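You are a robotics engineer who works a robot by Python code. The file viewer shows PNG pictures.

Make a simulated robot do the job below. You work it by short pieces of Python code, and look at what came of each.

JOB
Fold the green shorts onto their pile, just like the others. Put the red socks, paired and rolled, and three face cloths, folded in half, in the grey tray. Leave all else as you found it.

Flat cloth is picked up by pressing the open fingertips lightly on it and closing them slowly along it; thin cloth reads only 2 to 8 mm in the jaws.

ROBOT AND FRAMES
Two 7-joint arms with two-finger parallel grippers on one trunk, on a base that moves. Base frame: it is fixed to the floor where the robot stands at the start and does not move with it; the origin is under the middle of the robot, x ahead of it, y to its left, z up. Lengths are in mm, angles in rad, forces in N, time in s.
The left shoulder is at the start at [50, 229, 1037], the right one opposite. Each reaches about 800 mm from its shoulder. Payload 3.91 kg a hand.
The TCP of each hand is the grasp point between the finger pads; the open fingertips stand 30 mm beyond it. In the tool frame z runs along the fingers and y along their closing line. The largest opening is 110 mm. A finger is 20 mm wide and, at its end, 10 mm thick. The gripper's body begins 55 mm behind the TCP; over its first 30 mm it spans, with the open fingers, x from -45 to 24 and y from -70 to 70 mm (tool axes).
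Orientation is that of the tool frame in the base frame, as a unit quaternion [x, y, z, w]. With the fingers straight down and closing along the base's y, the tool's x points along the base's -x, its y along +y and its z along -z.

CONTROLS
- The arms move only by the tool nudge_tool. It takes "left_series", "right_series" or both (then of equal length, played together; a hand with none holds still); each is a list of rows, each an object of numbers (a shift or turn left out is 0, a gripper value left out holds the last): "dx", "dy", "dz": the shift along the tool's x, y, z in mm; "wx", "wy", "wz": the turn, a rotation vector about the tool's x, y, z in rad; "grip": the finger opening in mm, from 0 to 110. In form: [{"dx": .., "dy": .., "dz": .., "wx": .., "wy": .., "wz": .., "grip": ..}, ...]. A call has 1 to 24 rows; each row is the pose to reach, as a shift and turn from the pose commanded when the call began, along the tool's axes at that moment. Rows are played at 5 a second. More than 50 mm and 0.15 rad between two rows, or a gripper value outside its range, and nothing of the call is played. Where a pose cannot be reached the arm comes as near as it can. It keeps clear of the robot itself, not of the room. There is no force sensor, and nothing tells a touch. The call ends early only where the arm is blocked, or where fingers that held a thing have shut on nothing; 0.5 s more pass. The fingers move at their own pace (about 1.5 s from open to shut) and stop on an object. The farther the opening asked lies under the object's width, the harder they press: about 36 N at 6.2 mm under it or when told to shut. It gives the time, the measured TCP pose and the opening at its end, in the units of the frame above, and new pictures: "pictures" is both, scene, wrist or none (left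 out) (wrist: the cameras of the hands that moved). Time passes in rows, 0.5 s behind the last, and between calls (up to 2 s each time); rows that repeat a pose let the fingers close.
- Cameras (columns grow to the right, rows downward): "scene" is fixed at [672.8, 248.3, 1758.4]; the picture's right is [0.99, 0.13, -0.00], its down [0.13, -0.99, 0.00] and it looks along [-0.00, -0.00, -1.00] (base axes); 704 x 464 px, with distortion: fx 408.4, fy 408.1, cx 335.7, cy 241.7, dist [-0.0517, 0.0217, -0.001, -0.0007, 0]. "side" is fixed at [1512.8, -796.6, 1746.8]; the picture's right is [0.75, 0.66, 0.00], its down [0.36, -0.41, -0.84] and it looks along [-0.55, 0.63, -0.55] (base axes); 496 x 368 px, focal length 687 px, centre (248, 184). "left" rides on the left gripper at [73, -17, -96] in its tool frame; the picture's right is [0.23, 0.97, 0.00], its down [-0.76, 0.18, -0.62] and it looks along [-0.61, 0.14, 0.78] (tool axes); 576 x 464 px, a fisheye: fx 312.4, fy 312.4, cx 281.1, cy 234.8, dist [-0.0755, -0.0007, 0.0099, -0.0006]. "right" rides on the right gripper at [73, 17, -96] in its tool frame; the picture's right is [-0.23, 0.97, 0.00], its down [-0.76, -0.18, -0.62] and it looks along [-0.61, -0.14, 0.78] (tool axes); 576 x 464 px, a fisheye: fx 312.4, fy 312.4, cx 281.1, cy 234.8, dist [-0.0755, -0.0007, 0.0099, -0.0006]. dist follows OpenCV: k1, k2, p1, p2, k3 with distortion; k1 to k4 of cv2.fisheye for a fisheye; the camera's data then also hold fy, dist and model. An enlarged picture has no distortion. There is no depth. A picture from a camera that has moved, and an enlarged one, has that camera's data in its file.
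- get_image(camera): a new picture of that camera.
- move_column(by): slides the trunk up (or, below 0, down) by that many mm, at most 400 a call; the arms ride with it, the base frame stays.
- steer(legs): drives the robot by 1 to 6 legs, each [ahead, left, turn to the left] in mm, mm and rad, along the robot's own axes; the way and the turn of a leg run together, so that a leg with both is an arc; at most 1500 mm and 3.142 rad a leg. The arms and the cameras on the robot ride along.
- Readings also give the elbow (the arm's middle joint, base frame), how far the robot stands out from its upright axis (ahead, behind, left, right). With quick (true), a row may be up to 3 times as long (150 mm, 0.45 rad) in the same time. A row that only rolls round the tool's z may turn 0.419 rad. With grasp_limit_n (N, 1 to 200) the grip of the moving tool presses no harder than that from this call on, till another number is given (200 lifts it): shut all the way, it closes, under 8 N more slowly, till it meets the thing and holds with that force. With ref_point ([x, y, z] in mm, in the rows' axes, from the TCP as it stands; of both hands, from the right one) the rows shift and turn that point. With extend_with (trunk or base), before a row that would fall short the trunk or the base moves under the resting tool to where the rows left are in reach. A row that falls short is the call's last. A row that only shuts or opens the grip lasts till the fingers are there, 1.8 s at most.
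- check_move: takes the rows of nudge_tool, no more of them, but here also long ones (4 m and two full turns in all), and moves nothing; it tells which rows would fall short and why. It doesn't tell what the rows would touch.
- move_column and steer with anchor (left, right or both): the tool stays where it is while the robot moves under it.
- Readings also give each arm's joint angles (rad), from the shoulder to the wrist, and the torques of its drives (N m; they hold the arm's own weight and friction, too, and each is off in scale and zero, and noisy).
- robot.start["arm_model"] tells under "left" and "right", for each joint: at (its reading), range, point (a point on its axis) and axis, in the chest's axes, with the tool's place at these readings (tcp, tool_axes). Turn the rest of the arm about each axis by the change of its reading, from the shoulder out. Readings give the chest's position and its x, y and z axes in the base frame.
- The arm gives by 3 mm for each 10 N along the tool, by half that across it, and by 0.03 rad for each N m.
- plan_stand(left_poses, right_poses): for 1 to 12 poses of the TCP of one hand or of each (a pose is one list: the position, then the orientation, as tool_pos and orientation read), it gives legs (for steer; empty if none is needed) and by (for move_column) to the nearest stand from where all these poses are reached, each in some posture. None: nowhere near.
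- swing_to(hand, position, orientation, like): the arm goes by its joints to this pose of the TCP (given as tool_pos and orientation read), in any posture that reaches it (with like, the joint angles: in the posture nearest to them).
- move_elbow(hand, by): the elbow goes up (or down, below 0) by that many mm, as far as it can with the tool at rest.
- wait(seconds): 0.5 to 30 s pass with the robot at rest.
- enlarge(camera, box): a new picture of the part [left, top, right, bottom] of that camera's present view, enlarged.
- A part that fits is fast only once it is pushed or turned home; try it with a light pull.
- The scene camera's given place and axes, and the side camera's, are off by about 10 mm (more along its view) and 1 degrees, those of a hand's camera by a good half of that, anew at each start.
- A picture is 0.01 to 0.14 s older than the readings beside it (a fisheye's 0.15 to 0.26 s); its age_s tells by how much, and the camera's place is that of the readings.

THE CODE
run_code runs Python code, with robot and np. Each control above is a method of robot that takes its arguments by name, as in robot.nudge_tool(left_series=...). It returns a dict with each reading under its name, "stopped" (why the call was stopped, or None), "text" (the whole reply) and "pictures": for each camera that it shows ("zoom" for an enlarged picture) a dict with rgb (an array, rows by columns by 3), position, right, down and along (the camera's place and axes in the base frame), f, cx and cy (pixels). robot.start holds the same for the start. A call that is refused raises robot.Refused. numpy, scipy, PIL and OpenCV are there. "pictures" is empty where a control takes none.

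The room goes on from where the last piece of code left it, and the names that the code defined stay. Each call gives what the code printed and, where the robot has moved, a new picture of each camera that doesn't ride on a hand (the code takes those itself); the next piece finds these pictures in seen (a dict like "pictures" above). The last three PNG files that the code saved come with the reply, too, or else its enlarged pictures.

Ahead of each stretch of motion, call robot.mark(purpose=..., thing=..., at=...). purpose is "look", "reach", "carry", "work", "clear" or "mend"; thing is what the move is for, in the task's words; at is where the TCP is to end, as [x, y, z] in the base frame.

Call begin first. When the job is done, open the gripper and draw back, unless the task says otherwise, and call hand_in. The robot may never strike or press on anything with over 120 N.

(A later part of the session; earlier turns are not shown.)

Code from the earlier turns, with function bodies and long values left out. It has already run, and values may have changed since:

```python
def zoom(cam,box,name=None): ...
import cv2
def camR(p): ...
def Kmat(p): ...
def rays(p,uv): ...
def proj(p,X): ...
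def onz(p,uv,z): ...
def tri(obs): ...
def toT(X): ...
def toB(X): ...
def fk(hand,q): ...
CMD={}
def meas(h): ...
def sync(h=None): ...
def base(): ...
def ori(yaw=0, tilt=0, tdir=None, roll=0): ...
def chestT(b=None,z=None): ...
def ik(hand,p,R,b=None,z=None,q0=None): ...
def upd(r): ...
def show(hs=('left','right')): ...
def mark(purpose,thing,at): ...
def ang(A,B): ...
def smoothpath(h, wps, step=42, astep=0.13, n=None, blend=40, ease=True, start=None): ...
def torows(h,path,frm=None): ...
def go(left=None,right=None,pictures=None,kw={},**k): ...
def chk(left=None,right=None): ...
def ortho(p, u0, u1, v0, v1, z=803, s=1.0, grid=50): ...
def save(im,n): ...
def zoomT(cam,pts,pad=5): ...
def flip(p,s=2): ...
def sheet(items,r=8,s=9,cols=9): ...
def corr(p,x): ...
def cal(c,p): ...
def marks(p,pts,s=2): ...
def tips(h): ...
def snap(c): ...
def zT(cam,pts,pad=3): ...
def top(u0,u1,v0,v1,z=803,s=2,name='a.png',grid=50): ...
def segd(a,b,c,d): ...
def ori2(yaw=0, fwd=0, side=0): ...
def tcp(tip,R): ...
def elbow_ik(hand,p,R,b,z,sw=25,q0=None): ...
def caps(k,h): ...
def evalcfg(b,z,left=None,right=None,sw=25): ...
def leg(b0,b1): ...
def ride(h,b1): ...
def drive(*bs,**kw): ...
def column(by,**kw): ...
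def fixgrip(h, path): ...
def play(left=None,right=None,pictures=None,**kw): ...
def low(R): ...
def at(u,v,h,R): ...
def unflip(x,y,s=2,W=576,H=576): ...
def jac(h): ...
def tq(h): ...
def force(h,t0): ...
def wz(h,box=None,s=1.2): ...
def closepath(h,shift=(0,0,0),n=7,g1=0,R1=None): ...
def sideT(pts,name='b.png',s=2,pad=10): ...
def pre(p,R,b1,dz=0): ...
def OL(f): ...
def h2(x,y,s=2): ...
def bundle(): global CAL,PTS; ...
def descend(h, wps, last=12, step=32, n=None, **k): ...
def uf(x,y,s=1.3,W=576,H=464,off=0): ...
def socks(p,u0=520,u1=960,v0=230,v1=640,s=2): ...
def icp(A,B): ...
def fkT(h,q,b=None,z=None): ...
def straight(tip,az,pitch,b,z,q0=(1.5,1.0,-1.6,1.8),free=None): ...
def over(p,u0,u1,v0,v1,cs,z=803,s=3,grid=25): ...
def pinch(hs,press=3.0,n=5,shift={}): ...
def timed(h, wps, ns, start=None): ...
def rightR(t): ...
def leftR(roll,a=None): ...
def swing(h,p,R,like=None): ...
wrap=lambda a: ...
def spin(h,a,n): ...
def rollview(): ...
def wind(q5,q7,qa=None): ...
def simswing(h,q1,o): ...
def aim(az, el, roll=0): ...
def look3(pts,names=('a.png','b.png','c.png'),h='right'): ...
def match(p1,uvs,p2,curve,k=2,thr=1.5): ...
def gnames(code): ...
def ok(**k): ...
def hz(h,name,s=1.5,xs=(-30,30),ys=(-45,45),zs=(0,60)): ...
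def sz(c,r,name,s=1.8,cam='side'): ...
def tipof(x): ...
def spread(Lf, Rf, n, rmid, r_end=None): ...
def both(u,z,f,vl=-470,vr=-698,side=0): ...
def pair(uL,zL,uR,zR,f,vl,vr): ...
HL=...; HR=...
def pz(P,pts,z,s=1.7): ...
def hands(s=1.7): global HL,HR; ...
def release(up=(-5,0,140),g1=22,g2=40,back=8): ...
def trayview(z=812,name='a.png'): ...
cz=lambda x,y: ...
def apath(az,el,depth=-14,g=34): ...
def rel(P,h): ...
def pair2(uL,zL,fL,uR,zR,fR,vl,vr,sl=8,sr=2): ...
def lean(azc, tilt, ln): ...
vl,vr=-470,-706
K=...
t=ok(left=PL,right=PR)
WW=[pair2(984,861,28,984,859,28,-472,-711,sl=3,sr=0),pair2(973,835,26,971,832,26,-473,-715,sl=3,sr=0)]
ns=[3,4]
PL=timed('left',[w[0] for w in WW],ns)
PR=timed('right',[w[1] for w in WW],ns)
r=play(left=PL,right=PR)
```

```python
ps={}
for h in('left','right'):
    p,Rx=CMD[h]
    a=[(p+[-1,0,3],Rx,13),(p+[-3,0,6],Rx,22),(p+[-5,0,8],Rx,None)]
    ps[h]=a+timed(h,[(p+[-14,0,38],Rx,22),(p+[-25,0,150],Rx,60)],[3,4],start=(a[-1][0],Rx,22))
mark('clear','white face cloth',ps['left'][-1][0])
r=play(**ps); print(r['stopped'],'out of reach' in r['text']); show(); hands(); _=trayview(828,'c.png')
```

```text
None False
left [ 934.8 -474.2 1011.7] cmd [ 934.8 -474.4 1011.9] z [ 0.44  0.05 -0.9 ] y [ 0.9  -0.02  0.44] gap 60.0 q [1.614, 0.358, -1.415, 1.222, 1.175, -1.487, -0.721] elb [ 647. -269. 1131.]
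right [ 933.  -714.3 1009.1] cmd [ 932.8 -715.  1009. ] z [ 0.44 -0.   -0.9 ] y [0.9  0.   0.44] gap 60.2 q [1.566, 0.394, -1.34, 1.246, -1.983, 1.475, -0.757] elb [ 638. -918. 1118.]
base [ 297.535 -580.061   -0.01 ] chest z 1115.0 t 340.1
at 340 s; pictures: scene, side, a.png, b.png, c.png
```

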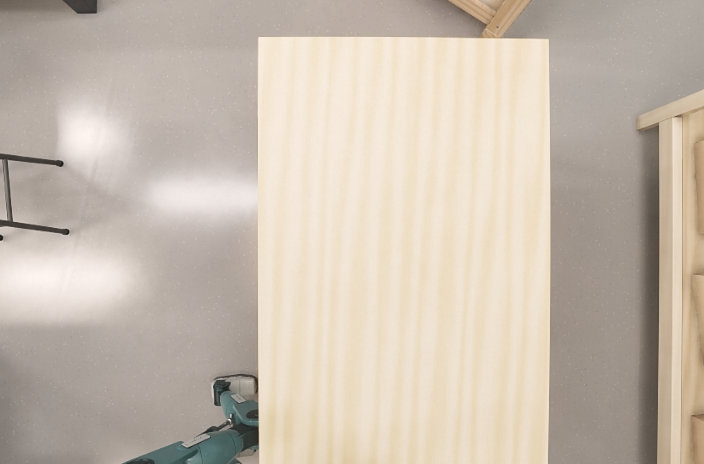

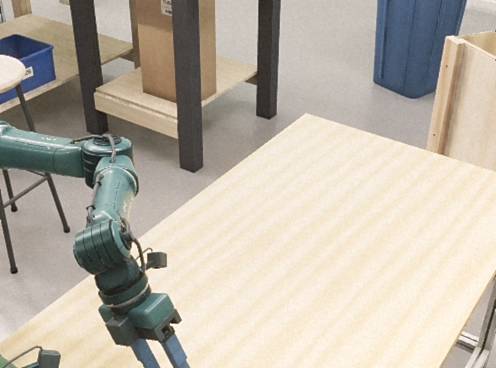

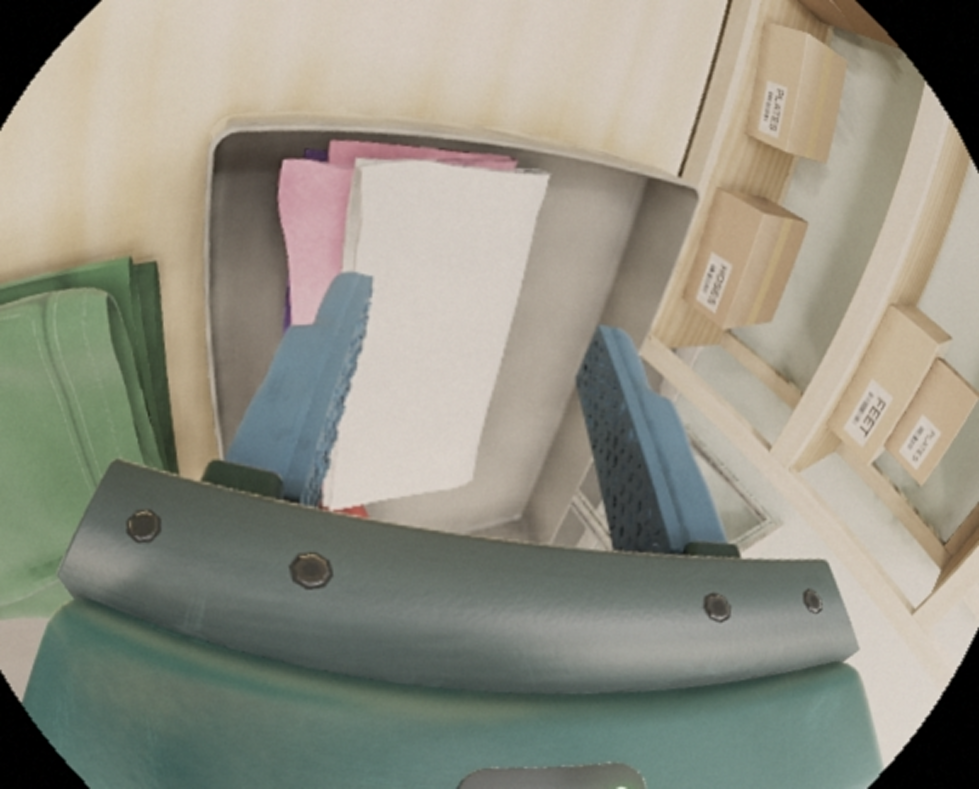

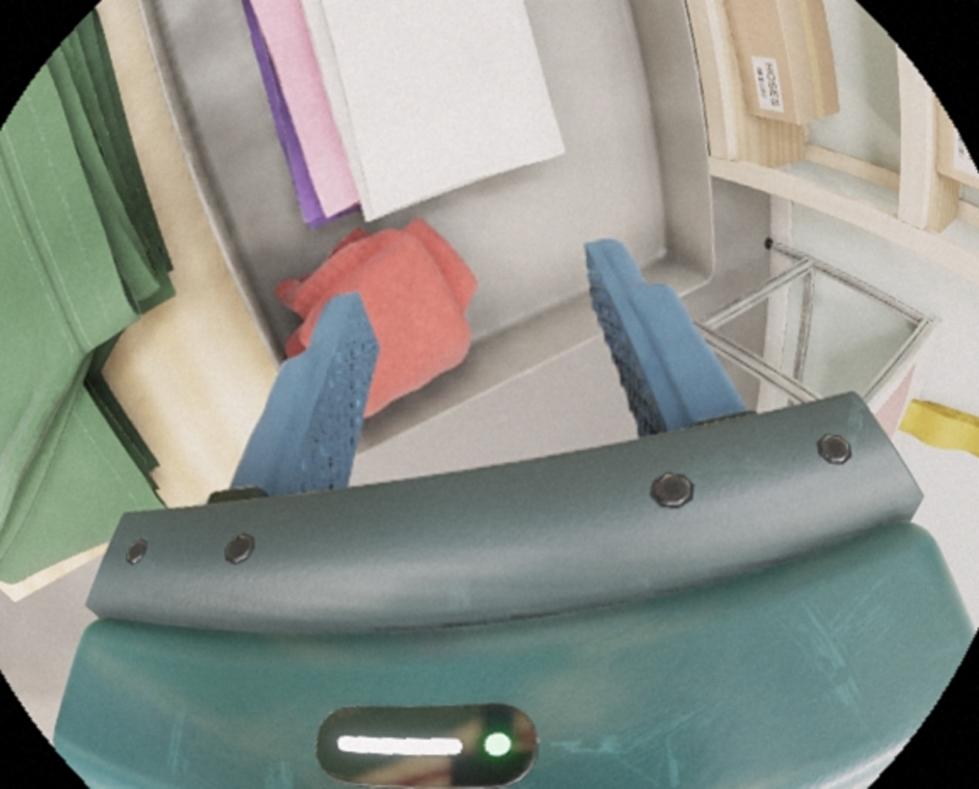

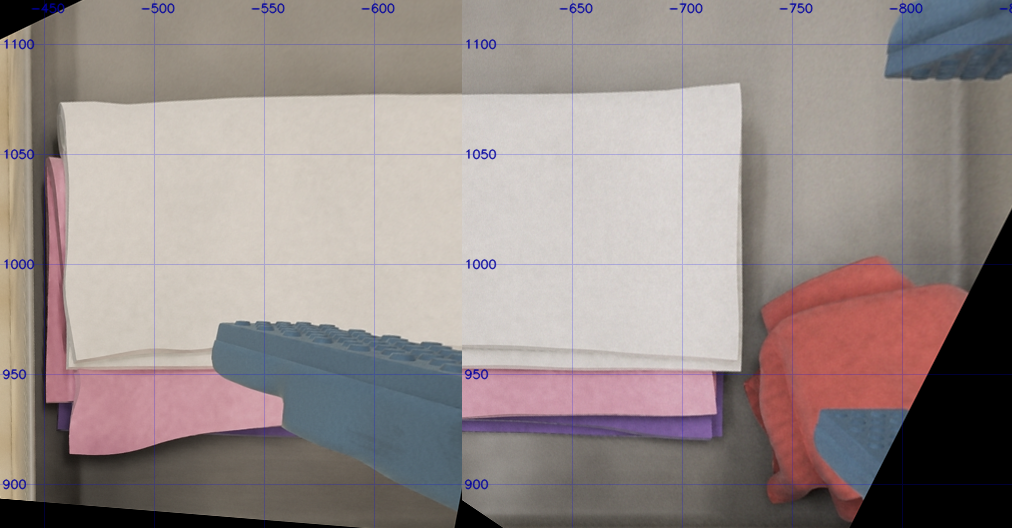

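```python
Rl=ori2(-90,24,0)
WL=[(tcp((790,-440,1075),Rl),Rl,90)]; WR=[(tcp((790,-700,1075),Rl),Rl,90)]
t=ok(left=WL,right=WR); print(t)
mark('clear','face cloths in the grey tray',WL[0][0])
r=go(left=WL,right=WR,step=36); print(r['stopped'],'out of reach' in r['text']); show(); hands()
a=zT('right',[(u,v,z) for u in(870,1010) for v in(-720,-850) for z in(803,860)]); save(cv2.resize(a['rgb'],None,fx=1.5,fy=1.5,interpolation=cv2.INTER_CUBIC),'c.png')
```

```text
every row is in reach
None False
left [ 778.  -439.  1102.4] cmd [ 777.8 -440.  1102.4] z [ 0.41  0.   -0.91] y [ 0.91 -0.    0.41] gap 89.5 q [1.756, 0.681, -1.265, 1.866, 1.436, -1.775, -0.417] elb [ 599. -178. 1167.]
right [ 777.9 -699.7 1101.7] cmd [ 777.8 -700.  1102.4] z [ 0.41  0.   -0.91] y [ 0.91 -0.    0.41] gap 89.8 q [1.765, 0.569, -1.285, 1.819, -1.717, 1.766, -0.368] elb [ 608. -968. 1172.]
base [ 297.523 -580.16    -0.01 ] chest z 1114.7 t 342.0
at 342 s; pictures: scene, side, a.png, b.png, c.png
```

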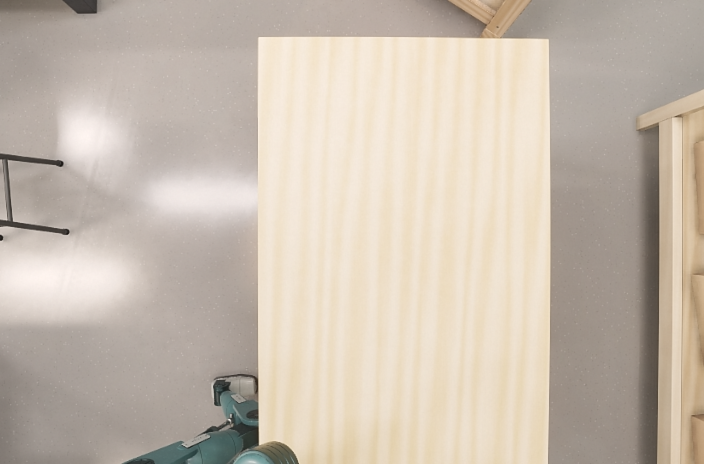

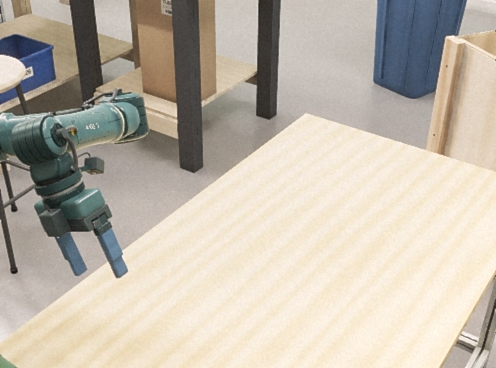

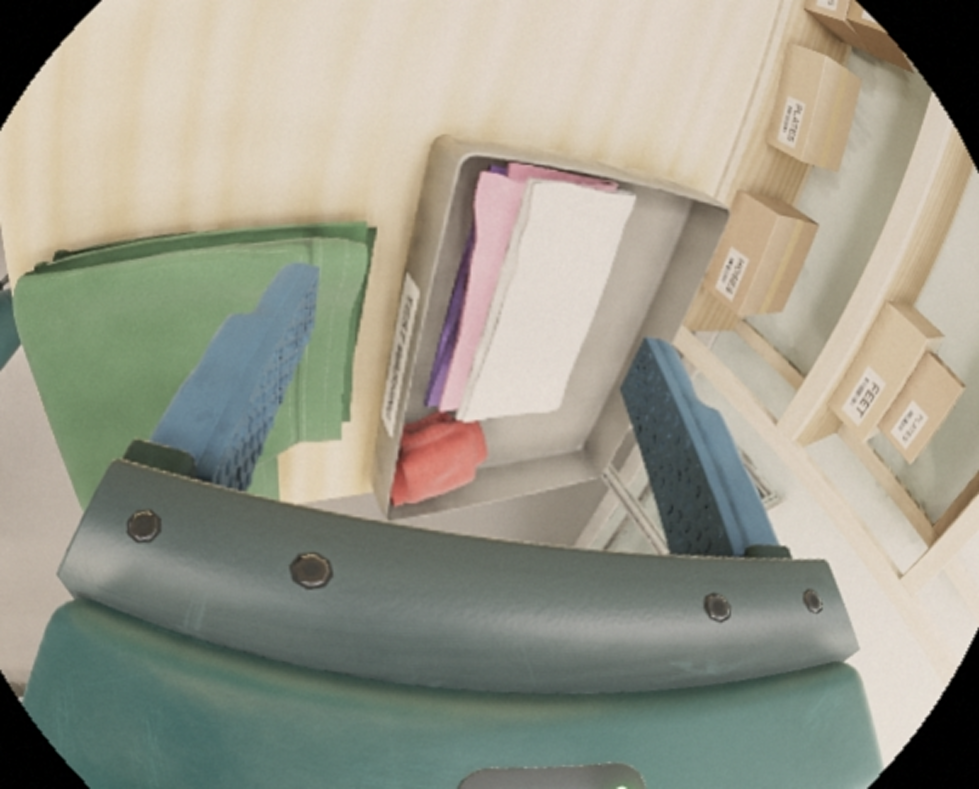

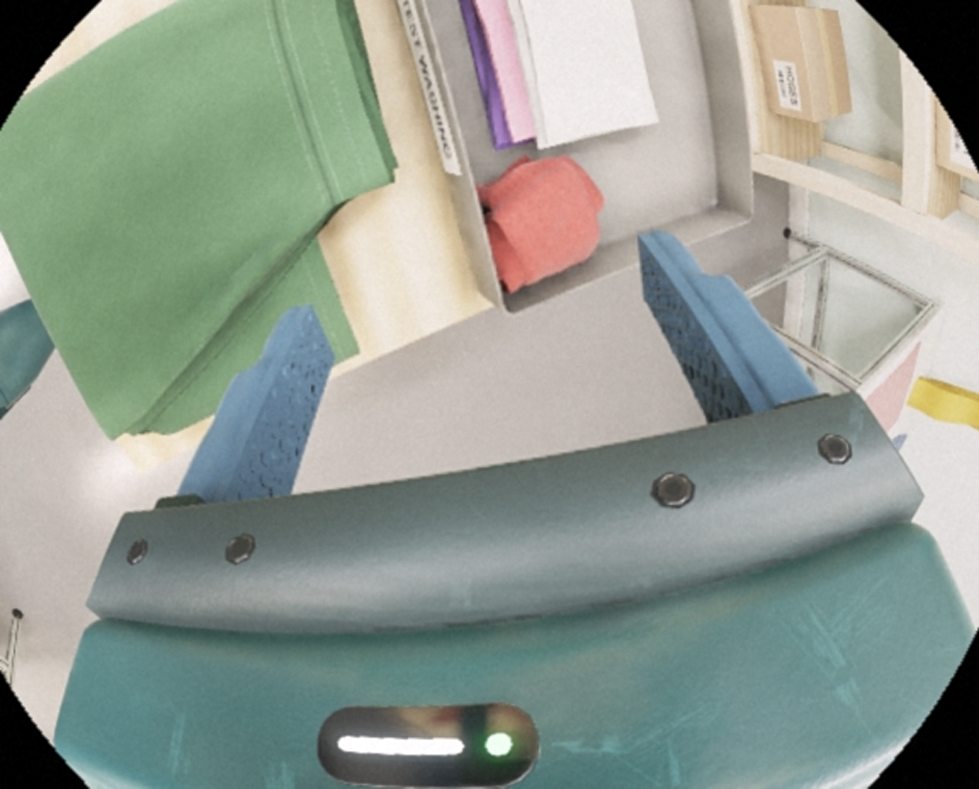

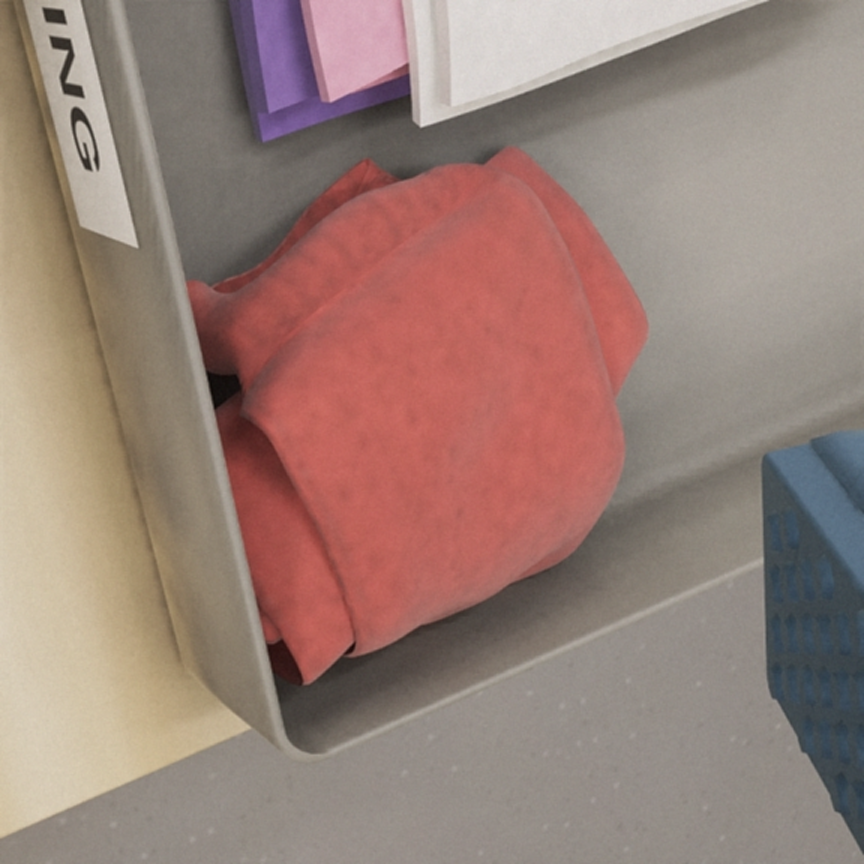

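Request:
hand_in()

```text
Handed in.
```

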